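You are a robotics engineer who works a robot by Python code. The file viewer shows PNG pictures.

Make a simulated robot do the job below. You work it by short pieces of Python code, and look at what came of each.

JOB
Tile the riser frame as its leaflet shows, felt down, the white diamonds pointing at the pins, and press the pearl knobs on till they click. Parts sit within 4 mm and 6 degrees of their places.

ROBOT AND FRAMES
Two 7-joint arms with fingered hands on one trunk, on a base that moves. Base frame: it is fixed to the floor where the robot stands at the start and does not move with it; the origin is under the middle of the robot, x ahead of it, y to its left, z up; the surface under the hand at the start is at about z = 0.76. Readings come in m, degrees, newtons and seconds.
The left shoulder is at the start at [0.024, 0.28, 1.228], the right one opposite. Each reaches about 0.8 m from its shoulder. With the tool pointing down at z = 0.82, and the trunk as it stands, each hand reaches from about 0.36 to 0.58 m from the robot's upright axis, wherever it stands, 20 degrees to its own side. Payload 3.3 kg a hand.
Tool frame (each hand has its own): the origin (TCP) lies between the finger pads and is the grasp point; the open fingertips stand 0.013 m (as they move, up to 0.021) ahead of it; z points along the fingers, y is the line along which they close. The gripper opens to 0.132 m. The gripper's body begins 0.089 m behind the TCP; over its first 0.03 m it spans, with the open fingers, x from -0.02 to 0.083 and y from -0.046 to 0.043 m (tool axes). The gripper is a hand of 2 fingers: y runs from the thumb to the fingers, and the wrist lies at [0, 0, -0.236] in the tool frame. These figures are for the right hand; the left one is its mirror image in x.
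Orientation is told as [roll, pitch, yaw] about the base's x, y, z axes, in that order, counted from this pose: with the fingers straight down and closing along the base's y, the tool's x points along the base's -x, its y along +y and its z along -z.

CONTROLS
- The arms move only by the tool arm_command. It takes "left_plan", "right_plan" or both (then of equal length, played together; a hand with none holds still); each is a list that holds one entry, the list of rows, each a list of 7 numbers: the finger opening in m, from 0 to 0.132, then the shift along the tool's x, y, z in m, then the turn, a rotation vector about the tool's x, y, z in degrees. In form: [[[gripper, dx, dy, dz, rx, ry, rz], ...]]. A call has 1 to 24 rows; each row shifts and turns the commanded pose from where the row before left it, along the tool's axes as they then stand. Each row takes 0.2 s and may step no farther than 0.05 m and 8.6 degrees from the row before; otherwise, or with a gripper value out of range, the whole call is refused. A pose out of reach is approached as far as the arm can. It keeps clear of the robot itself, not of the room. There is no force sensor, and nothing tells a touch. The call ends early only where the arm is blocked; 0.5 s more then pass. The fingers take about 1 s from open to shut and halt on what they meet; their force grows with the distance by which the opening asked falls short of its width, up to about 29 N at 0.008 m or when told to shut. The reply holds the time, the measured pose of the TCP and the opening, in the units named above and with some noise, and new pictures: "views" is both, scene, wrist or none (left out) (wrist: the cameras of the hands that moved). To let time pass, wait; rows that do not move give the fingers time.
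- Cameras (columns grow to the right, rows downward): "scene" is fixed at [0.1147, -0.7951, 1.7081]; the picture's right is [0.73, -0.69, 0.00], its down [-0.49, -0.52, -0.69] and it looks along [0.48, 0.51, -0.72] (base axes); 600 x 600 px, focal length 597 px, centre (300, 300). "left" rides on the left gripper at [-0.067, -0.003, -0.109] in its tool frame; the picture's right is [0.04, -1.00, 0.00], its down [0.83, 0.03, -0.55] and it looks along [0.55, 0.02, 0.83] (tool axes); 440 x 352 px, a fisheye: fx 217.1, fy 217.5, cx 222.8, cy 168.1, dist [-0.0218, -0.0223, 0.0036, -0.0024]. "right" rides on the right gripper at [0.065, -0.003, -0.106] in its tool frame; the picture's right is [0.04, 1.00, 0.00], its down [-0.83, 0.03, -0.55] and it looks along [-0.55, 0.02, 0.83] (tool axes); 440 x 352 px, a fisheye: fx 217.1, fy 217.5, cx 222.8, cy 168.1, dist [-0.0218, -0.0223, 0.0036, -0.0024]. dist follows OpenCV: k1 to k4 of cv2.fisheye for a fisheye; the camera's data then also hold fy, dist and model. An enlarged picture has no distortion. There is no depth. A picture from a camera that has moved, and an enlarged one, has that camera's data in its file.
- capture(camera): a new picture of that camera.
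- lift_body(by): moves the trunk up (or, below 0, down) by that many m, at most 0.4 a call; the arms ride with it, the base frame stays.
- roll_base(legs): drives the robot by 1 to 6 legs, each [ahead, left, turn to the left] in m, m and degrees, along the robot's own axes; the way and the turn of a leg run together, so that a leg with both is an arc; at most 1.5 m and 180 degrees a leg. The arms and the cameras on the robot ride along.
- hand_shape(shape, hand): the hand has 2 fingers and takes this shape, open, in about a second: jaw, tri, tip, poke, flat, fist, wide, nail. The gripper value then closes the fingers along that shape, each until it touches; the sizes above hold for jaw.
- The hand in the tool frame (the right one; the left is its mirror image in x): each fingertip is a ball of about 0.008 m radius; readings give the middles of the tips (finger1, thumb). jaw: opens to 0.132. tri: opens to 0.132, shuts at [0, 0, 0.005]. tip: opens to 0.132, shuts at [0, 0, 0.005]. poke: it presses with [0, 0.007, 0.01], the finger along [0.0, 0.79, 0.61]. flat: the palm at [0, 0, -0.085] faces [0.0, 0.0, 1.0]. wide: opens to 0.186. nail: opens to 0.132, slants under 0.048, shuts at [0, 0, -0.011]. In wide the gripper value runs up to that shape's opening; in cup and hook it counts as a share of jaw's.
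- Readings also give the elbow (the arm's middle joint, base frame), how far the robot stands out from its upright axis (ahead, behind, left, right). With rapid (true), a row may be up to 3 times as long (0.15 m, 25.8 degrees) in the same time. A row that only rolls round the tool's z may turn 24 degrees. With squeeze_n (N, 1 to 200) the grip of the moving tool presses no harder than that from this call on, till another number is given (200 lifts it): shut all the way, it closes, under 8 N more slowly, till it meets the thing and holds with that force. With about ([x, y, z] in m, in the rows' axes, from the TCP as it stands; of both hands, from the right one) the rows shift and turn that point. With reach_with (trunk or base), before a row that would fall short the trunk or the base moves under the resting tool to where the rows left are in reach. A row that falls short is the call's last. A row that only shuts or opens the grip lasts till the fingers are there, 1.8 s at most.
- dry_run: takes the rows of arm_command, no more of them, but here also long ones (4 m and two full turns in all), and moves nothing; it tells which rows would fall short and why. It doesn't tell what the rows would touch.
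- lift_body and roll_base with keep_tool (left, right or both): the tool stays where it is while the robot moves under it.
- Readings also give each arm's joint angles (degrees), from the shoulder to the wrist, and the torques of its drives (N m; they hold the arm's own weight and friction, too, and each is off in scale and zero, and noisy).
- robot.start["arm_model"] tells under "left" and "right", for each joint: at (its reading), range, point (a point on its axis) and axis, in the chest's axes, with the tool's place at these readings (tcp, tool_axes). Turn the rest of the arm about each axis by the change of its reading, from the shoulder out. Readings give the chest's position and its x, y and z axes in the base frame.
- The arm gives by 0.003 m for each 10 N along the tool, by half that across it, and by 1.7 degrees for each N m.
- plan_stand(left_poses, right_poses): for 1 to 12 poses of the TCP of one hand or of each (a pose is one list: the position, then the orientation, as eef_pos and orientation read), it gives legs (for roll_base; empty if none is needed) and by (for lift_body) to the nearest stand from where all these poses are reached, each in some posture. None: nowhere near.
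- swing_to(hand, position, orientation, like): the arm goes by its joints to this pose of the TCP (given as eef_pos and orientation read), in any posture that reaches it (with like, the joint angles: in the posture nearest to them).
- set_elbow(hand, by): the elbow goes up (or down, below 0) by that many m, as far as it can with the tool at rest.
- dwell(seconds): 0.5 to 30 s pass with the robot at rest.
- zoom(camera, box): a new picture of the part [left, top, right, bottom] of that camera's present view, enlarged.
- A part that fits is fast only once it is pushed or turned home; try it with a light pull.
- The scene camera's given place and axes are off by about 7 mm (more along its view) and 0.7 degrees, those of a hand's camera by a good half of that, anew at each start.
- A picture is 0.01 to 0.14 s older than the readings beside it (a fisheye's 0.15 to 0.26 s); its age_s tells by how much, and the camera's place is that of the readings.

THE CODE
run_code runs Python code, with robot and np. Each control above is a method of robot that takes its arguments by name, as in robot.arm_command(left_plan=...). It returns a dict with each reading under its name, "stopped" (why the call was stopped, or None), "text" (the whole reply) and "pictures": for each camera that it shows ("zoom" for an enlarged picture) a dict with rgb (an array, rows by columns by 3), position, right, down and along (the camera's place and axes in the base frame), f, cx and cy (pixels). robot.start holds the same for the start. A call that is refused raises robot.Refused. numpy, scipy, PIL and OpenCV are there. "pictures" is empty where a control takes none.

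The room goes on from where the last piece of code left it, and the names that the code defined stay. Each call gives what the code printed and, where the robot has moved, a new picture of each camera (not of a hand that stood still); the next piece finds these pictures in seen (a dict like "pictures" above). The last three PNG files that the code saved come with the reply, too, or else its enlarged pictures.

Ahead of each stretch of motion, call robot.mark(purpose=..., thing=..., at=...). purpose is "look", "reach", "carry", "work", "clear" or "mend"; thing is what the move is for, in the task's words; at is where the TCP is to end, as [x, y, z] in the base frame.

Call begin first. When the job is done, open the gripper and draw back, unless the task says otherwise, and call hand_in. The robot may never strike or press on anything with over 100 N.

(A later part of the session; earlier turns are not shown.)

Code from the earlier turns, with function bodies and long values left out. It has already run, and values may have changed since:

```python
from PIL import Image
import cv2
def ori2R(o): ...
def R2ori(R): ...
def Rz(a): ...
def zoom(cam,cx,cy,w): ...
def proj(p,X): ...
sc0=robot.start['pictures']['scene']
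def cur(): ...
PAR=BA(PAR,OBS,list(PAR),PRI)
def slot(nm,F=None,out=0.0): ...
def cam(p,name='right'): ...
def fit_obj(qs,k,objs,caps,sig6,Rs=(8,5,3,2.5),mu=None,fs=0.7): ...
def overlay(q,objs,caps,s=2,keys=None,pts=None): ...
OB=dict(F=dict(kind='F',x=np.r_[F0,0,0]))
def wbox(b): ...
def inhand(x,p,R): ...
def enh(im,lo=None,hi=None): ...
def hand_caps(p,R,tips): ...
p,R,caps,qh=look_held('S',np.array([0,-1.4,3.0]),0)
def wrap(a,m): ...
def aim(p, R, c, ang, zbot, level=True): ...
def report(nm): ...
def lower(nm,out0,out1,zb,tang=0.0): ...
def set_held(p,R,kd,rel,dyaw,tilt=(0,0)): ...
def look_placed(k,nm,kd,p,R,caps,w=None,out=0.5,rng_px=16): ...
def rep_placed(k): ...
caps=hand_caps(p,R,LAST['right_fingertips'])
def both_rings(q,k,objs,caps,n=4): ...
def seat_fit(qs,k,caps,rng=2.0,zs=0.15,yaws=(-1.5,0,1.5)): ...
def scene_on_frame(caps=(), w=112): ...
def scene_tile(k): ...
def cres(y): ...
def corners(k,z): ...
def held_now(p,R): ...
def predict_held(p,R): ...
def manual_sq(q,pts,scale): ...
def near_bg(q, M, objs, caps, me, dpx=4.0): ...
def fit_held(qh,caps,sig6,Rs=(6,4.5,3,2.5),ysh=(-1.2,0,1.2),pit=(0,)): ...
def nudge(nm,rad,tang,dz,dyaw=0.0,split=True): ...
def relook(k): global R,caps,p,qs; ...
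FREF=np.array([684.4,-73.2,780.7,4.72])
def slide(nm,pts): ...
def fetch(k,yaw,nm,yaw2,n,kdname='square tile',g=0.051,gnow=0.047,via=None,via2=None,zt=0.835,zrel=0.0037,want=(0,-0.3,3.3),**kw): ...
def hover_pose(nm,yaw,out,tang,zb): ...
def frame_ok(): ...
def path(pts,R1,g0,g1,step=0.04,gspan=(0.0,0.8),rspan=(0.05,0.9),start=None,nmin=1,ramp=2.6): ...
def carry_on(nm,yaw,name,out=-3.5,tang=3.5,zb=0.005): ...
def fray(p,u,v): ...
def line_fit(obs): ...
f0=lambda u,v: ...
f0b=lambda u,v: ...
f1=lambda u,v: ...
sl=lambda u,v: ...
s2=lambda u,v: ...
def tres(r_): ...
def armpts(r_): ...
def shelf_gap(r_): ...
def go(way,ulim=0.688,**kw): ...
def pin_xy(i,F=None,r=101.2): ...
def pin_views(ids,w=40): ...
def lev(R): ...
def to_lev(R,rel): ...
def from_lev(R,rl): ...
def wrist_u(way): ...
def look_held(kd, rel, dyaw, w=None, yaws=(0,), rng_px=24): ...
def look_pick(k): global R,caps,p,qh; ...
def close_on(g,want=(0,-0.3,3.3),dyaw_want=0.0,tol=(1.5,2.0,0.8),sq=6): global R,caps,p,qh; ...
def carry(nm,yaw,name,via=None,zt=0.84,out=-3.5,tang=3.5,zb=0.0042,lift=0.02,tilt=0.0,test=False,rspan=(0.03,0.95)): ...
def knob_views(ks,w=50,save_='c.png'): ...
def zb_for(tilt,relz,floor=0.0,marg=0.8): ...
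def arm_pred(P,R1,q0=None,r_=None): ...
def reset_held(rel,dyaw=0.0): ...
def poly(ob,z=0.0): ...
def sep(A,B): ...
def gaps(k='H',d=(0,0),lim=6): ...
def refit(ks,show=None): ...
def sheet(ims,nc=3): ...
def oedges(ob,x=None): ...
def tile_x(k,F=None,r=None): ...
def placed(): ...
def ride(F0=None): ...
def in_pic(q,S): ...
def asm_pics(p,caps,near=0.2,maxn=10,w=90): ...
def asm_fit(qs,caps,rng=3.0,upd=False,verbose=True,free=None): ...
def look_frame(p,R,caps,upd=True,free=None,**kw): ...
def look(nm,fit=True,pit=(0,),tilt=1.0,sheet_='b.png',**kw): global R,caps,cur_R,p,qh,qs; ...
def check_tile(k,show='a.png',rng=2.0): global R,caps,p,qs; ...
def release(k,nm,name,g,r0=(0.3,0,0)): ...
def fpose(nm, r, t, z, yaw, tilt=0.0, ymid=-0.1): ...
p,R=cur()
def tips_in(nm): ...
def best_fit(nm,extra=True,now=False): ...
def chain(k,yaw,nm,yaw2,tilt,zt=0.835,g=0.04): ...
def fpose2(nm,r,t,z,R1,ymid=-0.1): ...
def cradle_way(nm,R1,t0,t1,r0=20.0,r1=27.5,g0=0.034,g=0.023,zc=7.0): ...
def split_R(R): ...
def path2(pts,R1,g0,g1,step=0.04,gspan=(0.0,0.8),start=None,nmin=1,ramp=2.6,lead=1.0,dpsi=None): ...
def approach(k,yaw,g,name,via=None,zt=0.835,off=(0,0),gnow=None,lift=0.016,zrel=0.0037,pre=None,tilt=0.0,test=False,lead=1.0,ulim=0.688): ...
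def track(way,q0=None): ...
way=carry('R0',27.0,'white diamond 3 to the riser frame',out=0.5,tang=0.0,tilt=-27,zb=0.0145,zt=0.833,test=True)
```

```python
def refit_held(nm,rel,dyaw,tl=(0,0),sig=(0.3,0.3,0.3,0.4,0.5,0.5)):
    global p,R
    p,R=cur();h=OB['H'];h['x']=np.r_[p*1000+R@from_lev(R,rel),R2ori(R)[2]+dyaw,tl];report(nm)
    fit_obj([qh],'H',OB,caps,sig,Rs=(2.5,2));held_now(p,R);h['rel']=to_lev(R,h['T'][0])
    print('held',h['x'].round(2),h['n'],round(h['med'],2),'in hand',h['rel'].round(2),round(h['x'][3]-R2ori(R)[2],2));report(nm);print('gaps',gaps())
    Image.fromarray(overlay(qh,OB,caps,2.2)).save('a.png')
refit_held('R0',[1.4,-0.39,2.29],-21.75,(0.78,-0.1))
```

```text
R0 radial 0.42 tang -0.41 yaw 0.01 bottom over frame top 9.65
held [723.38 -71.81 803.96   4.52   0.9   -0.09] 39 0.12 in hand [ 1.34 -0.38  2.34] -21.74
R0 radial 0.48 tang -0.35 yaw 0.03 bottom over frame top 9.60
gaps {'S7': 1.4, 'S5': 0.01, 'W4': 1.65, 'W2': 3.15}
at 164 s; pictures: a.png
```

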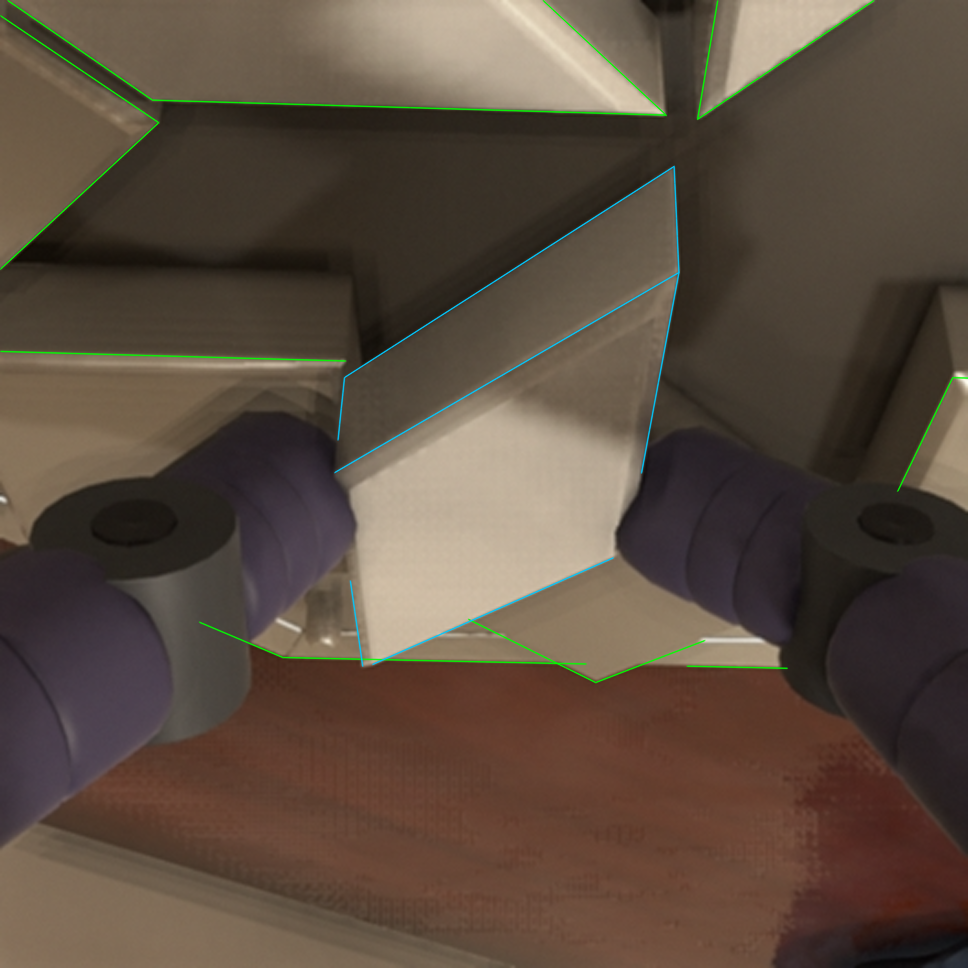

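```python
def look2(nm,**kw):
    # the tile is taken to sit in the hand as before; narrow refit only
    h=OB['H'];look(nm,fit=False,sheet_=None,**kw)
    fit_obj([qh],'H',OB,caps,(0.4,0.4,0.4,0.5,0.7,0.7),Rs=(3,2.5,2));held_now(p,R);h['rel']=to_lev(R,h['T'][0])
    print('held',h['x'].round(2),h['n'],round(h['med'],2),'in hand',h['rel'].round(2),round(h['x'][3]-R2ori(R)[2],2));report(nm);print('gaps',gaps())
    Image.fromarray(overlay(qh,OB,caps,2.2)).save('a.png')
go(slide('R0',[(0.15,0.2,8.7)]))
look2('R0')
```

```text
t 164.4 stop None meas-cmd mm [-0.1 -0.5  1. ] deg [ 0.11 -0.03  0.02] w 0.0236 tips [[-0.0003, 0.0203, 0.0052], [0.0004, -0.021, 0.005]] q [-1.7, 107.4, -49.0, 115.8, -15.9, -23.0, 42.7]
   torque left over [-0.6 -0.3 -0.2  0.5 -0.3  0.2] shelf gap mm [85. 43. 58. 62.]
frame [684.25 -74.33 781.56   4.51   0.04  -0.13] sd [0.11 0.11 0.06 0.09 0.05 0.06] 515 0.28 10
   S1[ 0.55 -0.25  0.03] S3[ 0.6  -0.41 -0.01] S2[ 0.97 -0.65 -0.28] S6[0.77 0.13 0.18] S4[ 0.65 -0.02 -0.13] S7[ 0.22  0.34 -0.03] S8[ 0.01  0.27 -0.04] S5[-0.23  0.12 -0.37] W4[0.54 0.32 0.53] W2[ 1.27 -1.08 -0.19]
R0 radial 0.40 tang -0.15 yaw 0.01 bottom over frame top 9.38
gaps {'S7': 1.22, 'S5': 0.2, 'W4': 1.41, 'W2': 3.15}
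held [723.34 -71.57 803.7    4.5    0.88  -0.17] 39 0.09 in hand [ 1.27 -0.39  2.39] -21.8
R0 radial 0.46 tang -0.12 yaw -0.00 bottom over frame top 9.34
gaps {'S7': 1.18, 'S5': 0.2, 'W4': 1.41, 'W2': 3.23}
at 164 s; pictures: scene, a.png
```

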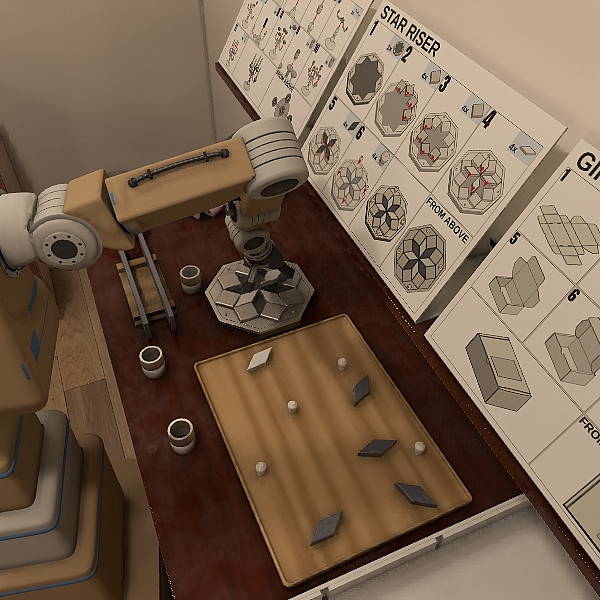

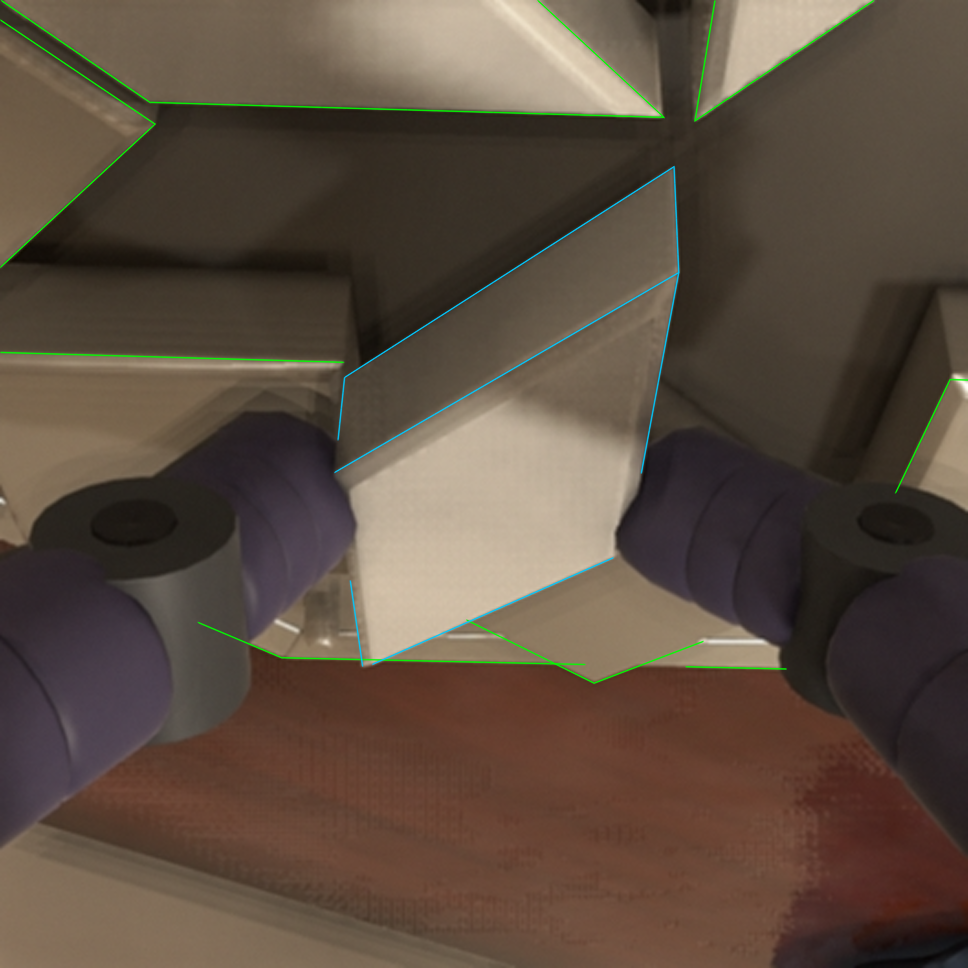

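```python
release('W3','R0','white diamond 3',0.034,r0=(0.0,0.0,0))
frame_ok()
for nm in ('R1','R7'): print(nm,best_fit(nm))
```

```text
grip t 165.6 None w 0.0333 [[0.0004, 0.0252, 0.0065], [0.0007, -0.0257, 0.0048]]
frame [684.19 -73.53 780.53   4.56  -0.03  -0.17] sd [0.11 0.11 0.06 0.09 0.05 0.05] 519 0.27 10
   S1[ 0.58 -0.23  0.02] S3[ 0.63 -0.41 -0.01] S2[ 0.98 -0.69 -0.27] S6[0.78 0.16 0.2 ] S4[ 0.64 -0.06 -0.13] S7[ 0.07  0.39 -0.04] S8[ 0.01  0.27 -0.07] S5[-0.14  0.04 -0.32] W4[0.53 0.3  0.52] W2[ 1.24 -1.08 -0.18]
W3 R0 radial -1.90 tang 0.21 yaw 1.68 top over frame 8.86 tilt 0.0 -0.0 33 0.3
gaps {'S7': 0.7, 'S5': 1.42, 'W4': 1.22, 'W2': 1.45}
frame in scene moved [ 0.06  0.13 -0.    0.07]
R1 (array([ 0.91,  0.54, -0.2 ]), {'S4': 0.59, 'S7': 0.77, 'W3': 0.59, 'R2': 0.77})
R7 (array([-0.75, -0.5 ,  1.51]), {'S8': 0.41, 'S5': 0.56, 'W4': 1.62, 'W2': 0.56, 'W3': 0.41})
at 166 s; pictures: scene, right, a.png
```

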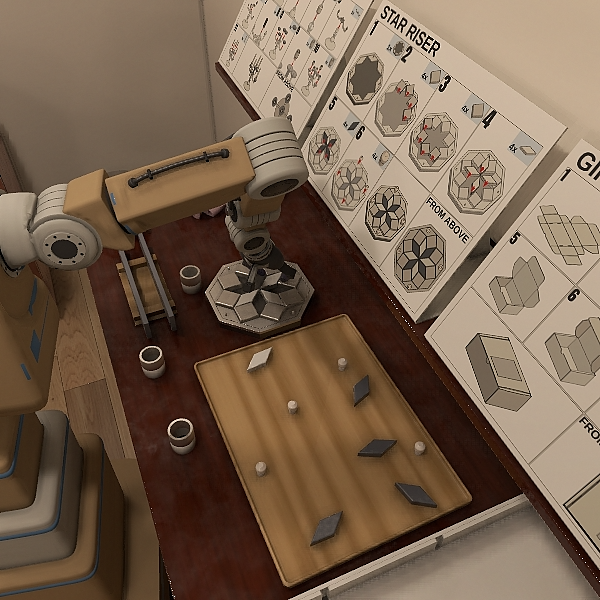

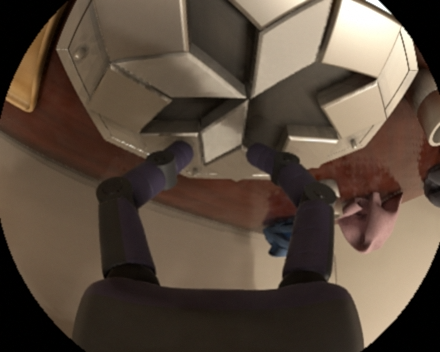

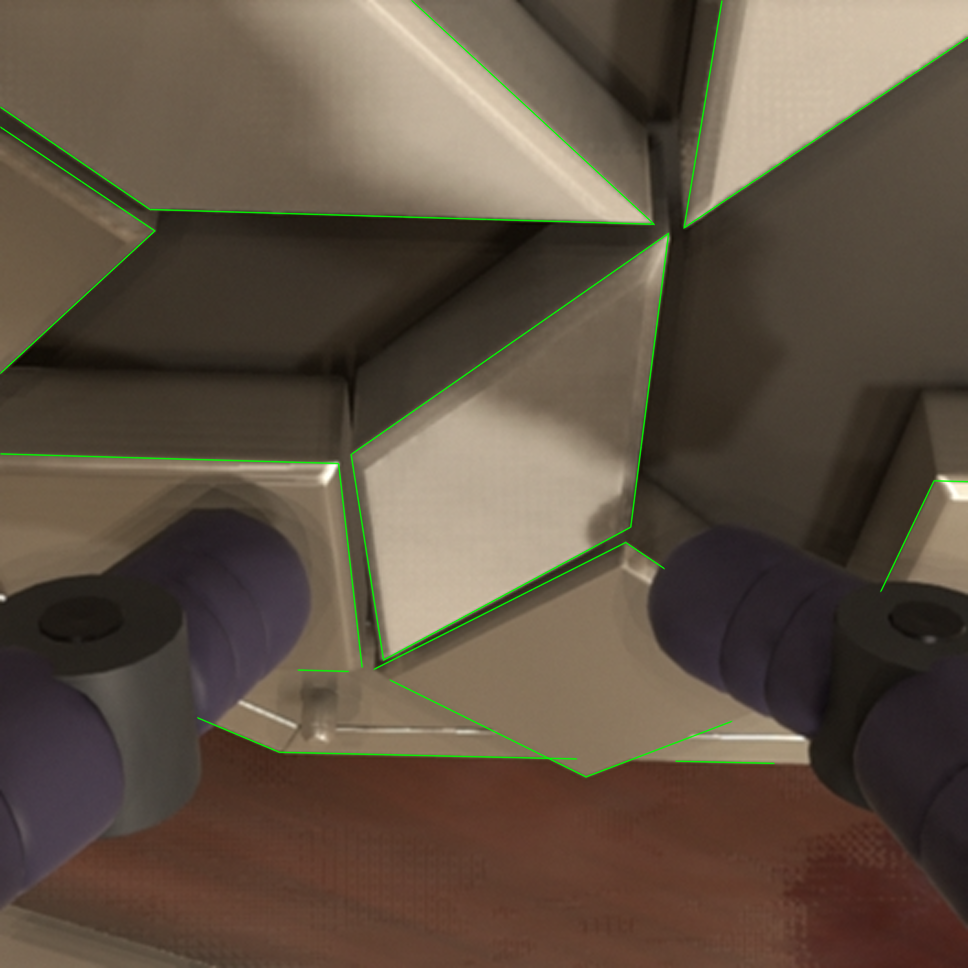

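```python
_,ang=slot('R0',OB['F']['x'])
R1=ori2R([0,-10,ang]);way=cradle_way('R0',R1,-0.3,0.1,r0=19.5,r1=27.5,zc=7.0);print(len(way),wrist_u(way).round(3));track(way)
robot.mark(purpose='work',thing='white diamond 3: push it home in its slot',at=[float(v) for v in way[-1][1]])
if go(way):
    check_tile('W3',rng=3.5);print(tips_in('R0'))
    for nm in ('R1','R7'): print(nm,best_fit(nm))
```

```text
14 [0.63  0.632 0.635 0.639 0.646 0.649 0.649 0.649 0.649 0.651 0.654 0.656 0.656 0.656]
least shelf gaps [56. 11. 31. 41.] at rows [ 5 11 11  9] end [ -0.4  84.6 -12.9  98.7 -70.9 -16.3  60. ] [58. 11. 31. 41.]
t 169.2 stop None meas-cmd mm [-0.8 -1.   0.1] deg [-0.01  0.23  0.09] w 0.0249 tips [[0.0004, 0.0193, 0.0051], [0.0004, -0.0199, 0.0042]] q [-1.0, 87.2, -14.9, 100.5, -68.5, -14.7, 61.9]
   torque left over [-0.2  1.  -0.  -0.3 -0.   0. ] shelf gap mm [57. 15. 33. 41.]
frame [684.61 -75.17 781.62   4.65   0.06  -0.07] sd [0.08 0.1  0.05 0.07 0.06 0.05] 453 0.26 10
   S1[ 0.69 -0.3   0.08] S3[ 0.81 -0.45 -0.03] S2[ 0.73 -0.54 -0.23] S6[0.69 0.45 0.17] S4[ 0.31 -0.29 -0.14] S7[ 0.17  0.51 -0.06] S8[ 0.06  0.17 -0.01] S5[-0.14  0.11 -0.23] W4[0.59 0.23 0.46] W2[ 1.17 -1.23 -0.27]
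W3 R0 radial -1.46 tang 0.86 yaw 1.81 top over frame 8.65 tilt 0.0 0.0 29 0.33
gaps {'S7': -0.01, 'S5': 1.82, 'W4': 0.94, 'W2': 2.1}
(array([[ 26.29,  19.71,   6.44],
       [ 26.08, -19.49,   7.33]]), array([26.63,  0.41,  6.6 ]))
R1 (array([ 1.07,  0.62, -0.18]), {'S4': 0.29, 'S7': 0.77, 'W3': 0.29, 'R2': 0.77})
R7 (array([-0.98, -0.4 ,  1.13]), {'S8': 0.66, 'S5': 0.81, 'W4': 1.27, 'W2': 0.81, 'W3': 0.67})
at 169 s; pictures: scene, right, a.png
```

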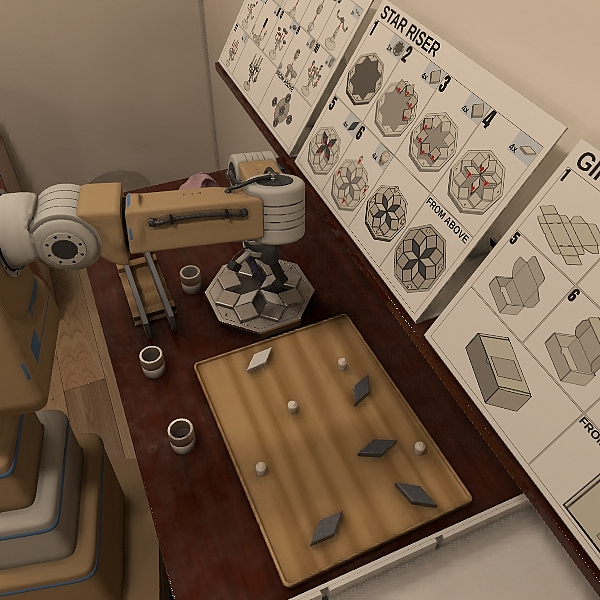

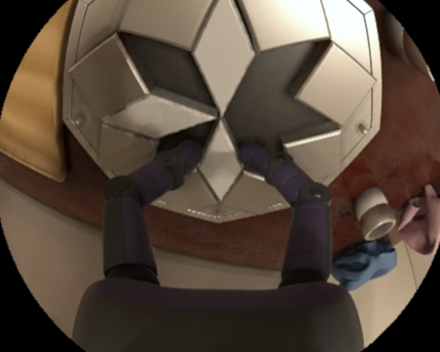

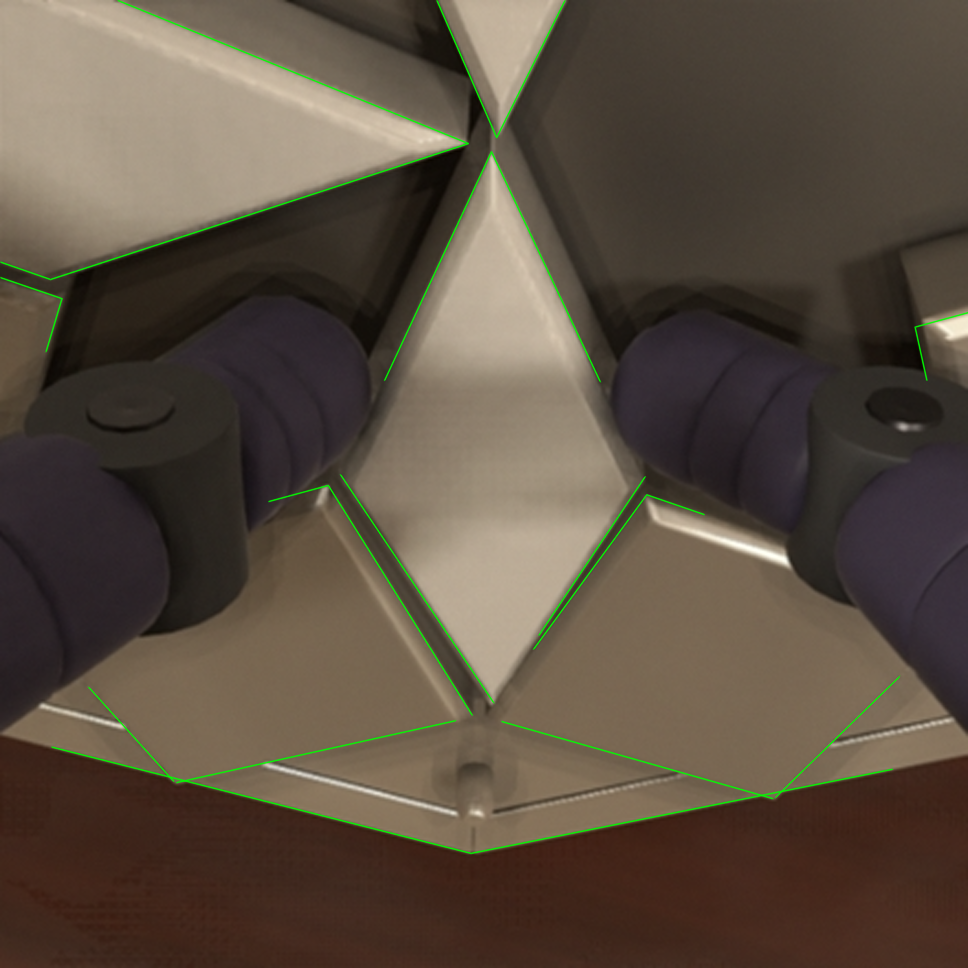

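```python
_,ang=slot('R0',OB['F']['x'])
way=[(0.023,p+Rz(ang)@np.array([a,b,0])/1000,R) for a,b in ((1.5,-0.2),(3.3,-0.25),(3.3,-0.25),(3.3,-0.25))]
if go(way):
    check_tile('W3',rng=3.5);print(tips_in('R0'))
    for nm in ('R1','R7'): print(nm,best_fit(nm))
    pin_views([0,1,3])
```

```text
t 170.4 stop None meas-cmd mm [-0.7  1.   0.2] deg [-0.06  0.17  0.1 ] w 0.0245 tips [[-0.0002, 0.019, 0.0051], [-0.0005, -0.0193, 0.004]] q [-3.2, 85.7, -10.5, 99.2, -70.6, -15.3, 60.5]
   torque left over [ 0.6  0.2  0.3 -0.4  0.1 -0.2] shelf gap mm [54. 11. 31. 41.]
frame [684.34 -73.13 781.38   4.64   0.01  -0.12] sd [0.08 0.09 0.05 0.07 0.06 0.05] 465 0.26 10
   S1[ 0.71 -0.35  0.15] S3[ 0.79 -0.53 -0.19] S2[ 0.69 -0.52 -0.24] S6[0.67 0.51 0.17] S4[ 0.25 -0.24 -0.09] S7[-0.25  0.19  0.21] S8[0.05 0.31 0.01] S5[-0.09  0.2  -0.25] W4[0.63 0.15 0.44] W2[ 1.14 -1.26 -0.26]
W3 R0 radial 1.09 tang 0.23 yaw 1.97 top over frame 8.75 tilt 0.0 0.0 20 0.25
gaps {'S7': -0.91, 'S5': 0.18, 'W4': 2.74, 'W2': 3.53}
(array([[ 30.37,  18.83,   6.9 ],
       [ 30.44, -19.47,   8.07]]), array([30.14, -0.17,  6.98]))
R1 (array([-0.14,  0.15,  0.03]), {'S4': 0.97, 'S7': 0.85, 'W4': 1.85, 'W3': 0.97, 'R2': 0.85})
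R7 (array([-1.08, -0.35,  1.01]), {'S8': 0.74, 'S5': 0.9, 'W4': 1.16, 'W2': 0.93, 'W3': 0.76, 'R2': 2.45})
at 170 s; pictures: scene, right, a.png, b.png
```

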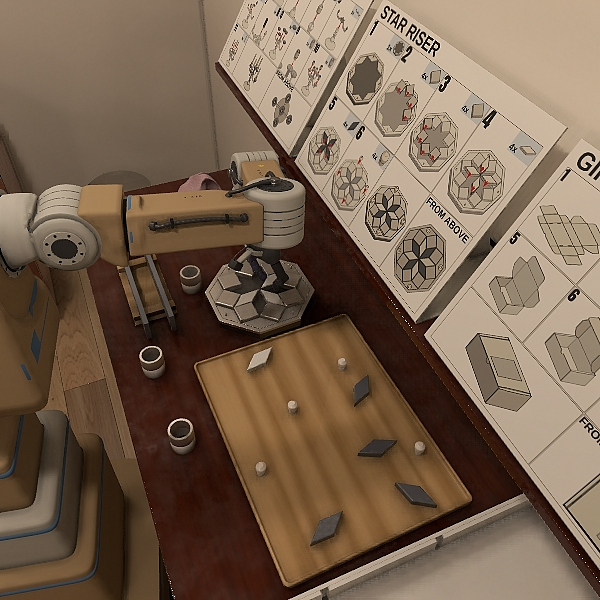

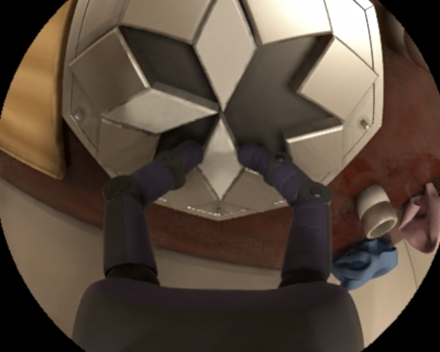

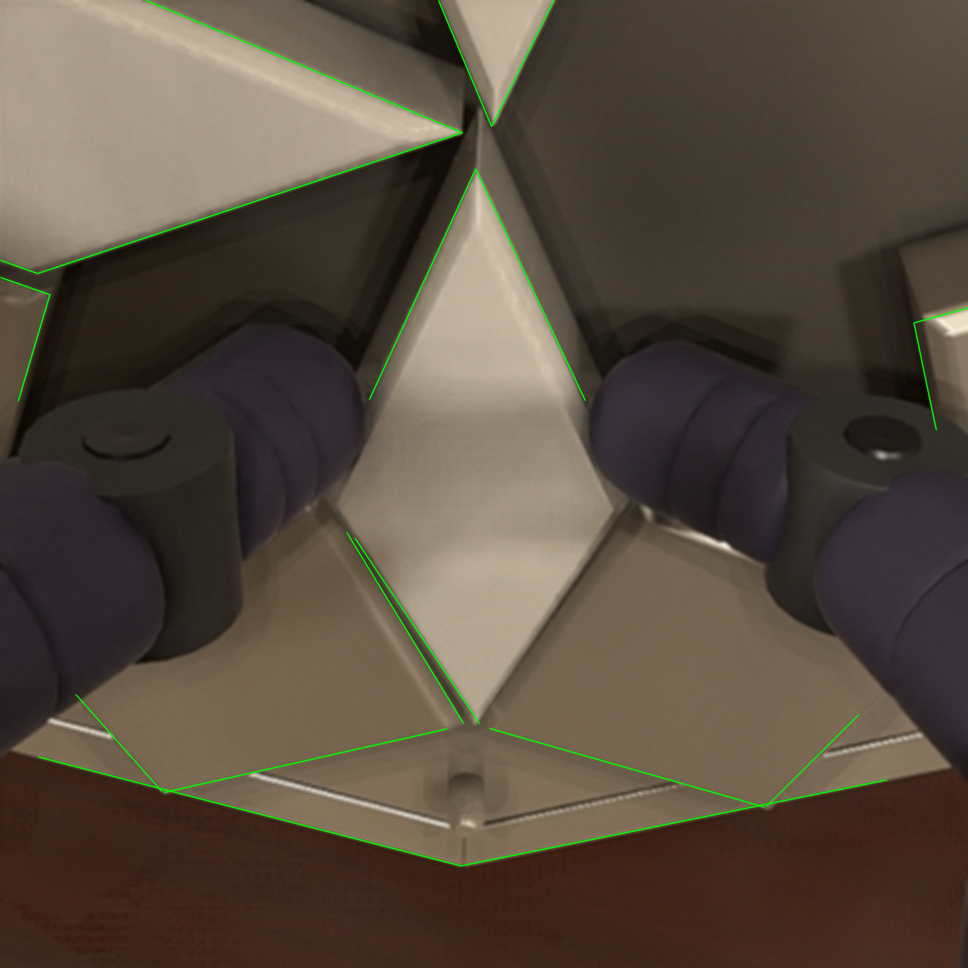

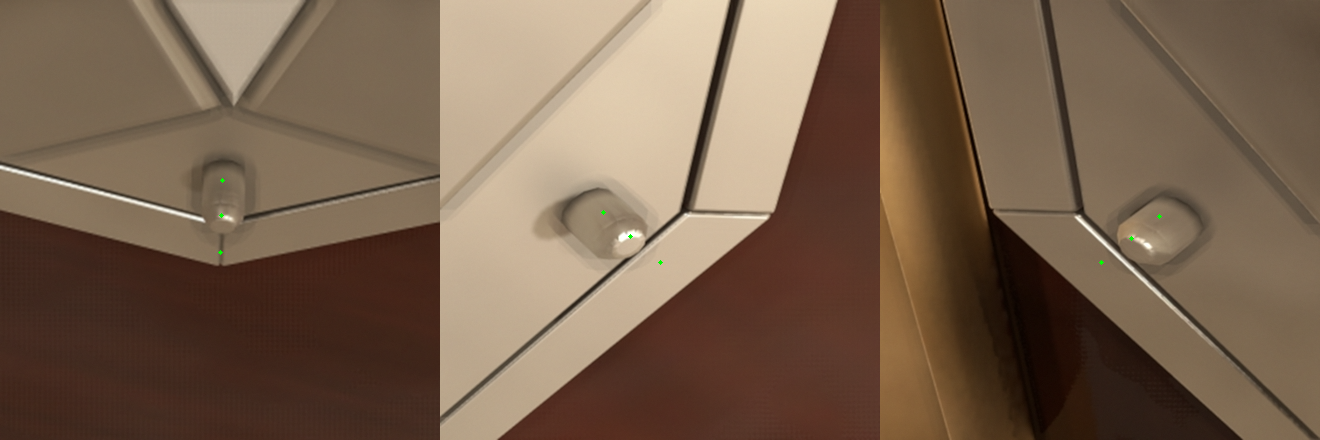

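```python
ok=scene_tile('W1');print(ok,PAR['W1'])
kw=dict(gnow=0.023,off=(-0.5,0.5),tilt=0,zrel=0.0026,lift=0.022,pre=np.array([-0.0025,0,0]),lead=1.3,zt=0.832)
chain('W1',-14.0,'R2',72.2,0)
way=approach('W1',PAR['W1'][2]-22.5,0.039,'white diamond 4',test=True,**kw);q_=track(way)
if ok and approach('W1',PAR['W1'][2]-22.5,0.039,'white diamond 4',**kw):
    look_pick('W1')
```

```text
scene W1 shift [0.07 0.06 0.16] 63 0.18
True [ 565.7279 -211.6789    8.1653]
every row is in reach
14 [0.659 0.658 0.653 0.645 0.633 0.621 0.61  0.605 0.603 0.603 0.603 0.603 0.603 0.603] every row is in reach
right fingertips at the last pose, as now bent (base frame): [[0.57, -0.194, 0.776], [0.56, -0.23, 0.777]]
least shelf gaps [45. 10. 31. 41.] at rows [1 0 0 0] end [ 12.8 114.7 -80.6 124.6 -19.8  -8.3  78.8] [106.  63.  78.  82.]
t 173.9 stop None meas-cmd mm [-1.6  0.3 -1.4] deg [ 0.19 -0.08 -0.21] w 0.0383 tips [[-0.0008, 0.0273, 0.0051], [0.0001, -0.0284, 0.0053]] q [12.9, 115.4, -81.8, 125.6, -18.5, -8.9, 78.5]
   torque left over [-0.4 -0.1  0.1 -0.2 -0.1 -0.1] shelf gap mm [109.  66.  81.  84.]
held [ 564.3  -211.63  778.04    8.3    -0.4    -0.29] sd [0.15 0.06 0.32 0.13 0.36 0.41] 54 0.23 in hand [-1.02  0.35  2.61] 22.84
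at 174 s; pictures: scene, right, a.png
```

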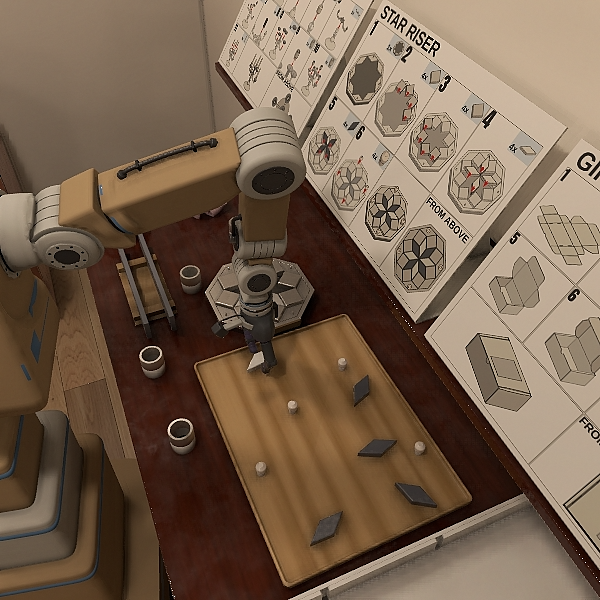

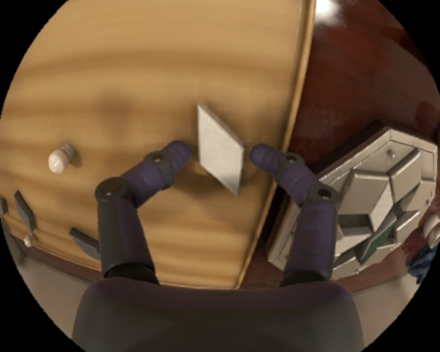

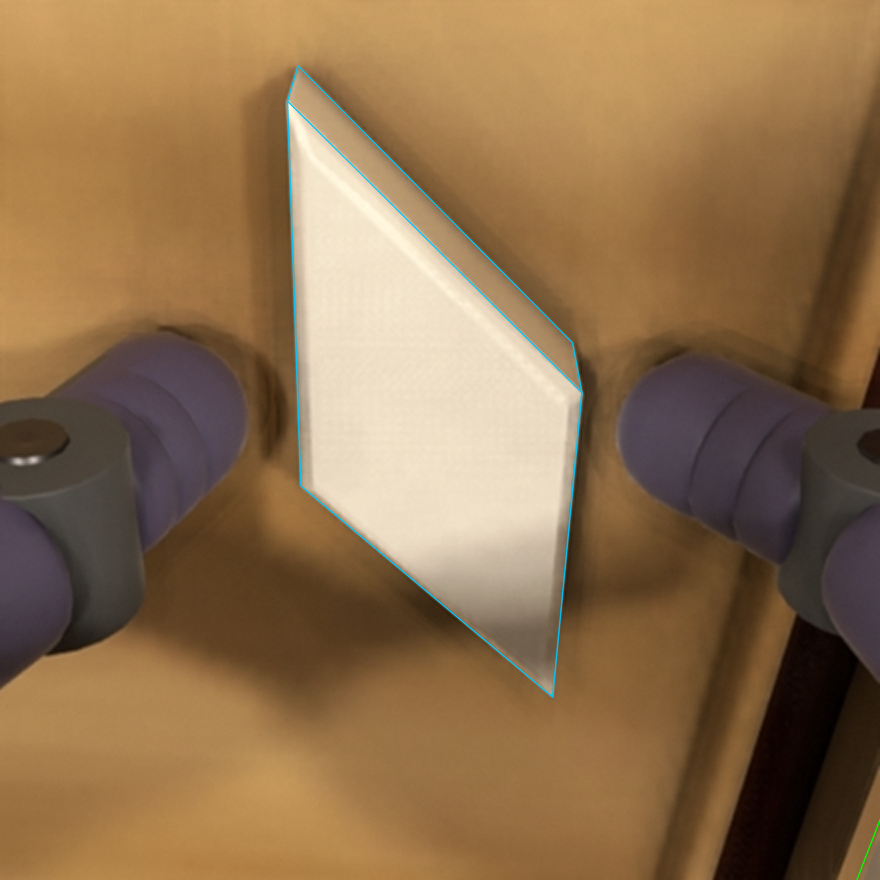

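```python
knob_views(['K2'])
close_on(0.039,want=(0,-0.3,3.0),dyaw_want=22.5,tol=(1.3,2.0,0.8))
h=OB['H']
if frame_ok() and h['n']>25 and h['med']<0.5 and abs(h['dyaw']-22.5)<2:
    yw=94.65-h['dyaw']
    way=carry('R2',yw,'white diamond 4 to the riser frame',out=0.3,tang=0.0,tilt=0,zb=0.0140,zt=0.833,test=True);track(way)
    if carry('R2',yw,'white diamond 4 to the riser frame',out=0.3,tang=0.0,tilt=0,zb=0.0140,zt=0.833):
        look('R2',pit=(-2,0,2))
```

```text
grip t 175.0 None w 0.0272 [[-0.0007, 0.0218, 0.0054], [0.0, -0.0193, 0.0044]]
held [ 565.05 -210.74  778.33    8.24   -0.66   -0.34] sd [0.17 0.07 0.36 0.13 0.36 0.43] 45 0.25 in hand [-1.45  1.37  2.2 ] 22.78
frame in scene moved [ 0.05  0.14 -0.    0.01]
18 [0.603 0.603 0.604 0.607 0.612 0.617 0.623 0.628 0.633 0.639 0.644 0.649 0.653 0.655 0.655 0.655 0.655 0.655] every row is in reach
right fingertips at the last pose, as now bent (base frame): [[0.662, -0.029, 0.805], [0.701, -0.042, 0.806]]
least shelf gaps [42. 36. 55. 60.] at rows [13 15 15 10] end [-43.3 114.6   4.6  99.9 -45.2  10.2  10.7] [48. 36. 55. 63.]
t 179.0 stop None meas-cmd mm [ 1.9 -0.4 -0.8] deg [ 0.06 -0.34  0.14] w 0.0261 tips [[-0.0007, 0.0218, 0.0054], [-0.0005, -0.019, 0.0043]] q [-42.2, 114.5, 3.6, 101.1, -44.9, 9.2, 11.1]
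   torque left over [-0.  -0.2  0.2 -0.3  0.   0. ] shelf gap mm [50. 39. 57. 63.]
frame [686.41 -74.24 780.69   4.72   0.13   0.01] sd [0.09 0.09 0.06 0.07 0.06 0.07] 539 0.19 10
   S1[ 0.59 -0.37  0.01] S3[ 0.71 -0.5  -0.12] S6[0.55 0.42 0.24] S4[ 0.62  0.22 -0.18] S7[0.23 0.28 0.06] S8[ 0.28  0.39 -0.09] S5[ 0.21 -0.01 -0.13] W4[0.5  0.23 0.48] W2[ 1.28 -1.09 -0.28] W3[ 1.3  -0.01  1.92]
held [683.09 -34.47 805.79  95.15  -0.33   0.25] 41 46.4 0.31 in hand [-1.61  1.41  3.08] 23.14
R2 radial 1.09 tang -0.03 yaw 0.44 bottom over frame top 12.31
gaps {'S6': 0.99, 'S4': 0.6, 'W4': 2.71, 'W2': 2.93, 'W3': 4.06}
at 179 s; pictures: scene, right, c.png, a.png, b.png
```

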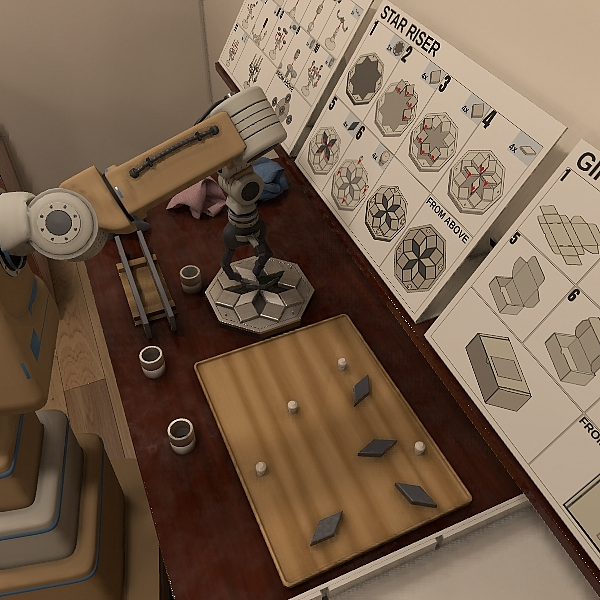

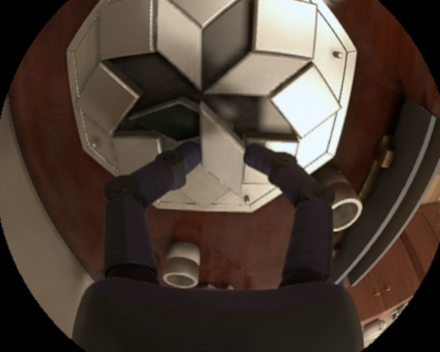

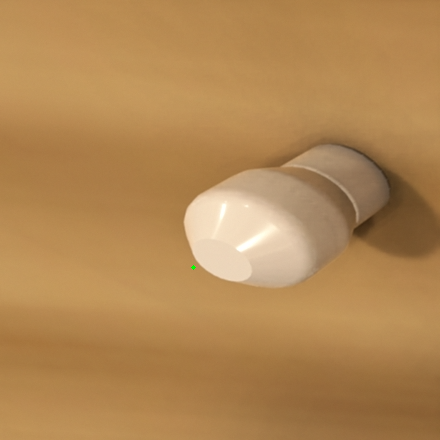

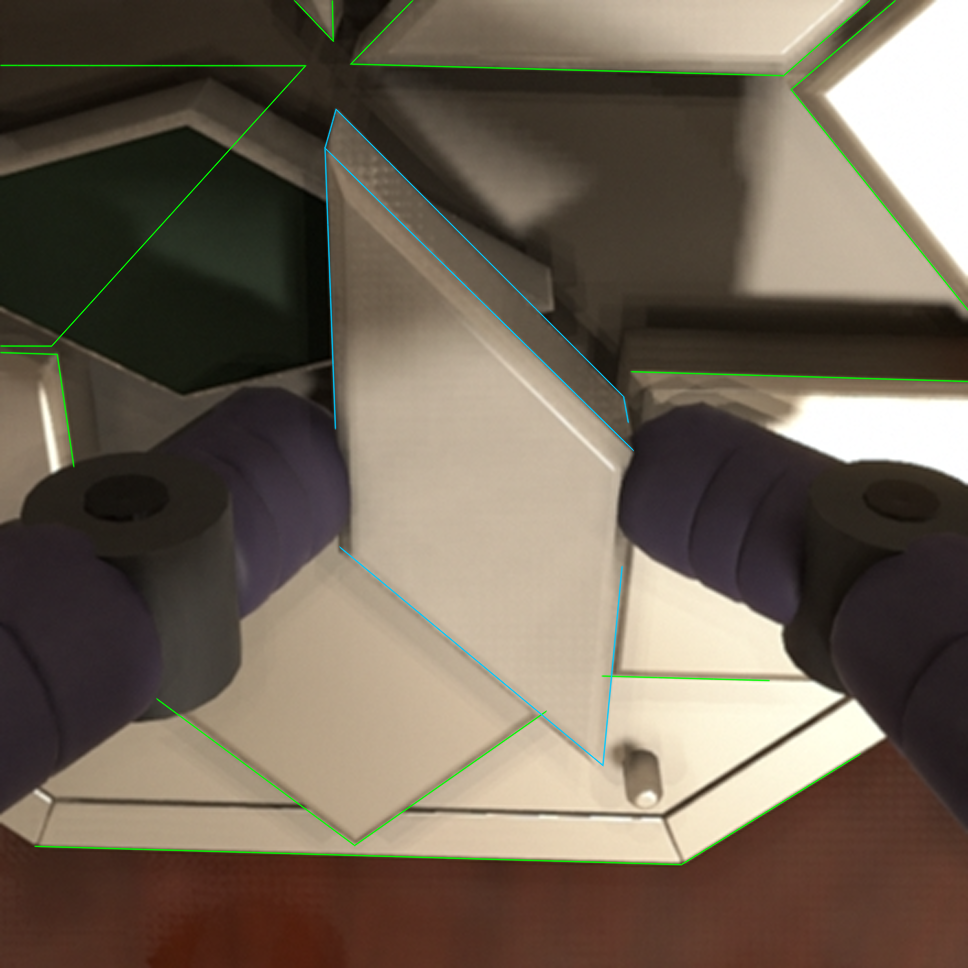

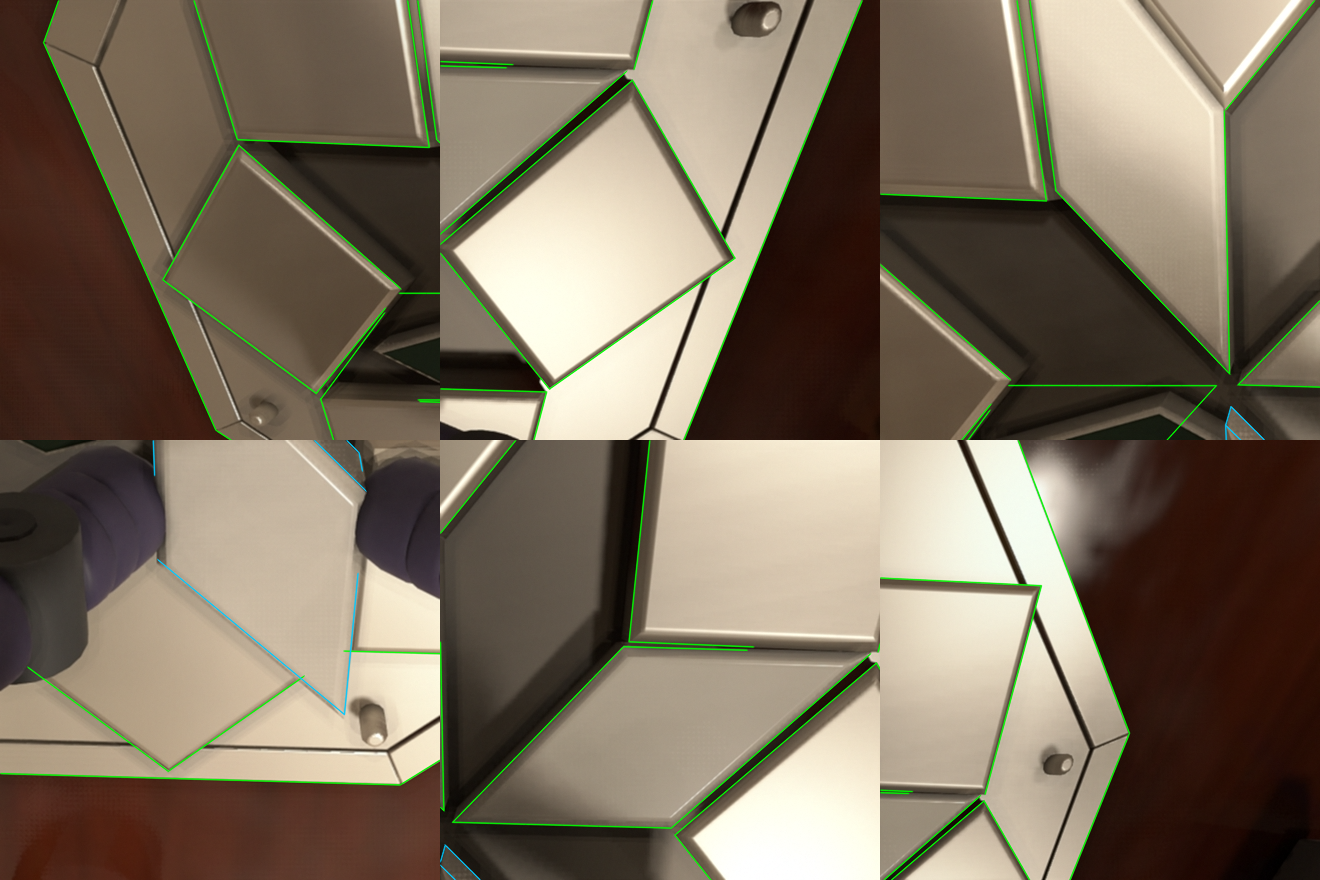

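```python
W3old=OB.pop('W3')
q1=wbox([115,70,255,210]);q2=wbox([120,85,200,165])
uv=proj(cam(sc0,'scene'),np.r_[FREF[:2]/1000,0.785]);q3=cam(zoom('scene',round(uv[0]),round(uv[1]),100),'scene')
Image.fromarray(cv2.resize(enh(q1['rgb']),None,fx=2.2,fy=2.2,interpolation=cv2.INTER_CUBIC)).save('a.png')
Image.fromarray(cv2.resize(enh(q3['rgb']),None,fx=1.7,fy=1.7,interpolation=cv2.INTER_CUBIC)).save('b.png')
Image.fromarray(cv2.resize(enh(q2['rgb']),None,fx=2.2,fy=2.2,interpolation=cv2.INTER_CUBIC)).save('c.png')
```

```text
at 179 s; pictures: a.png, b.png, c.png
```

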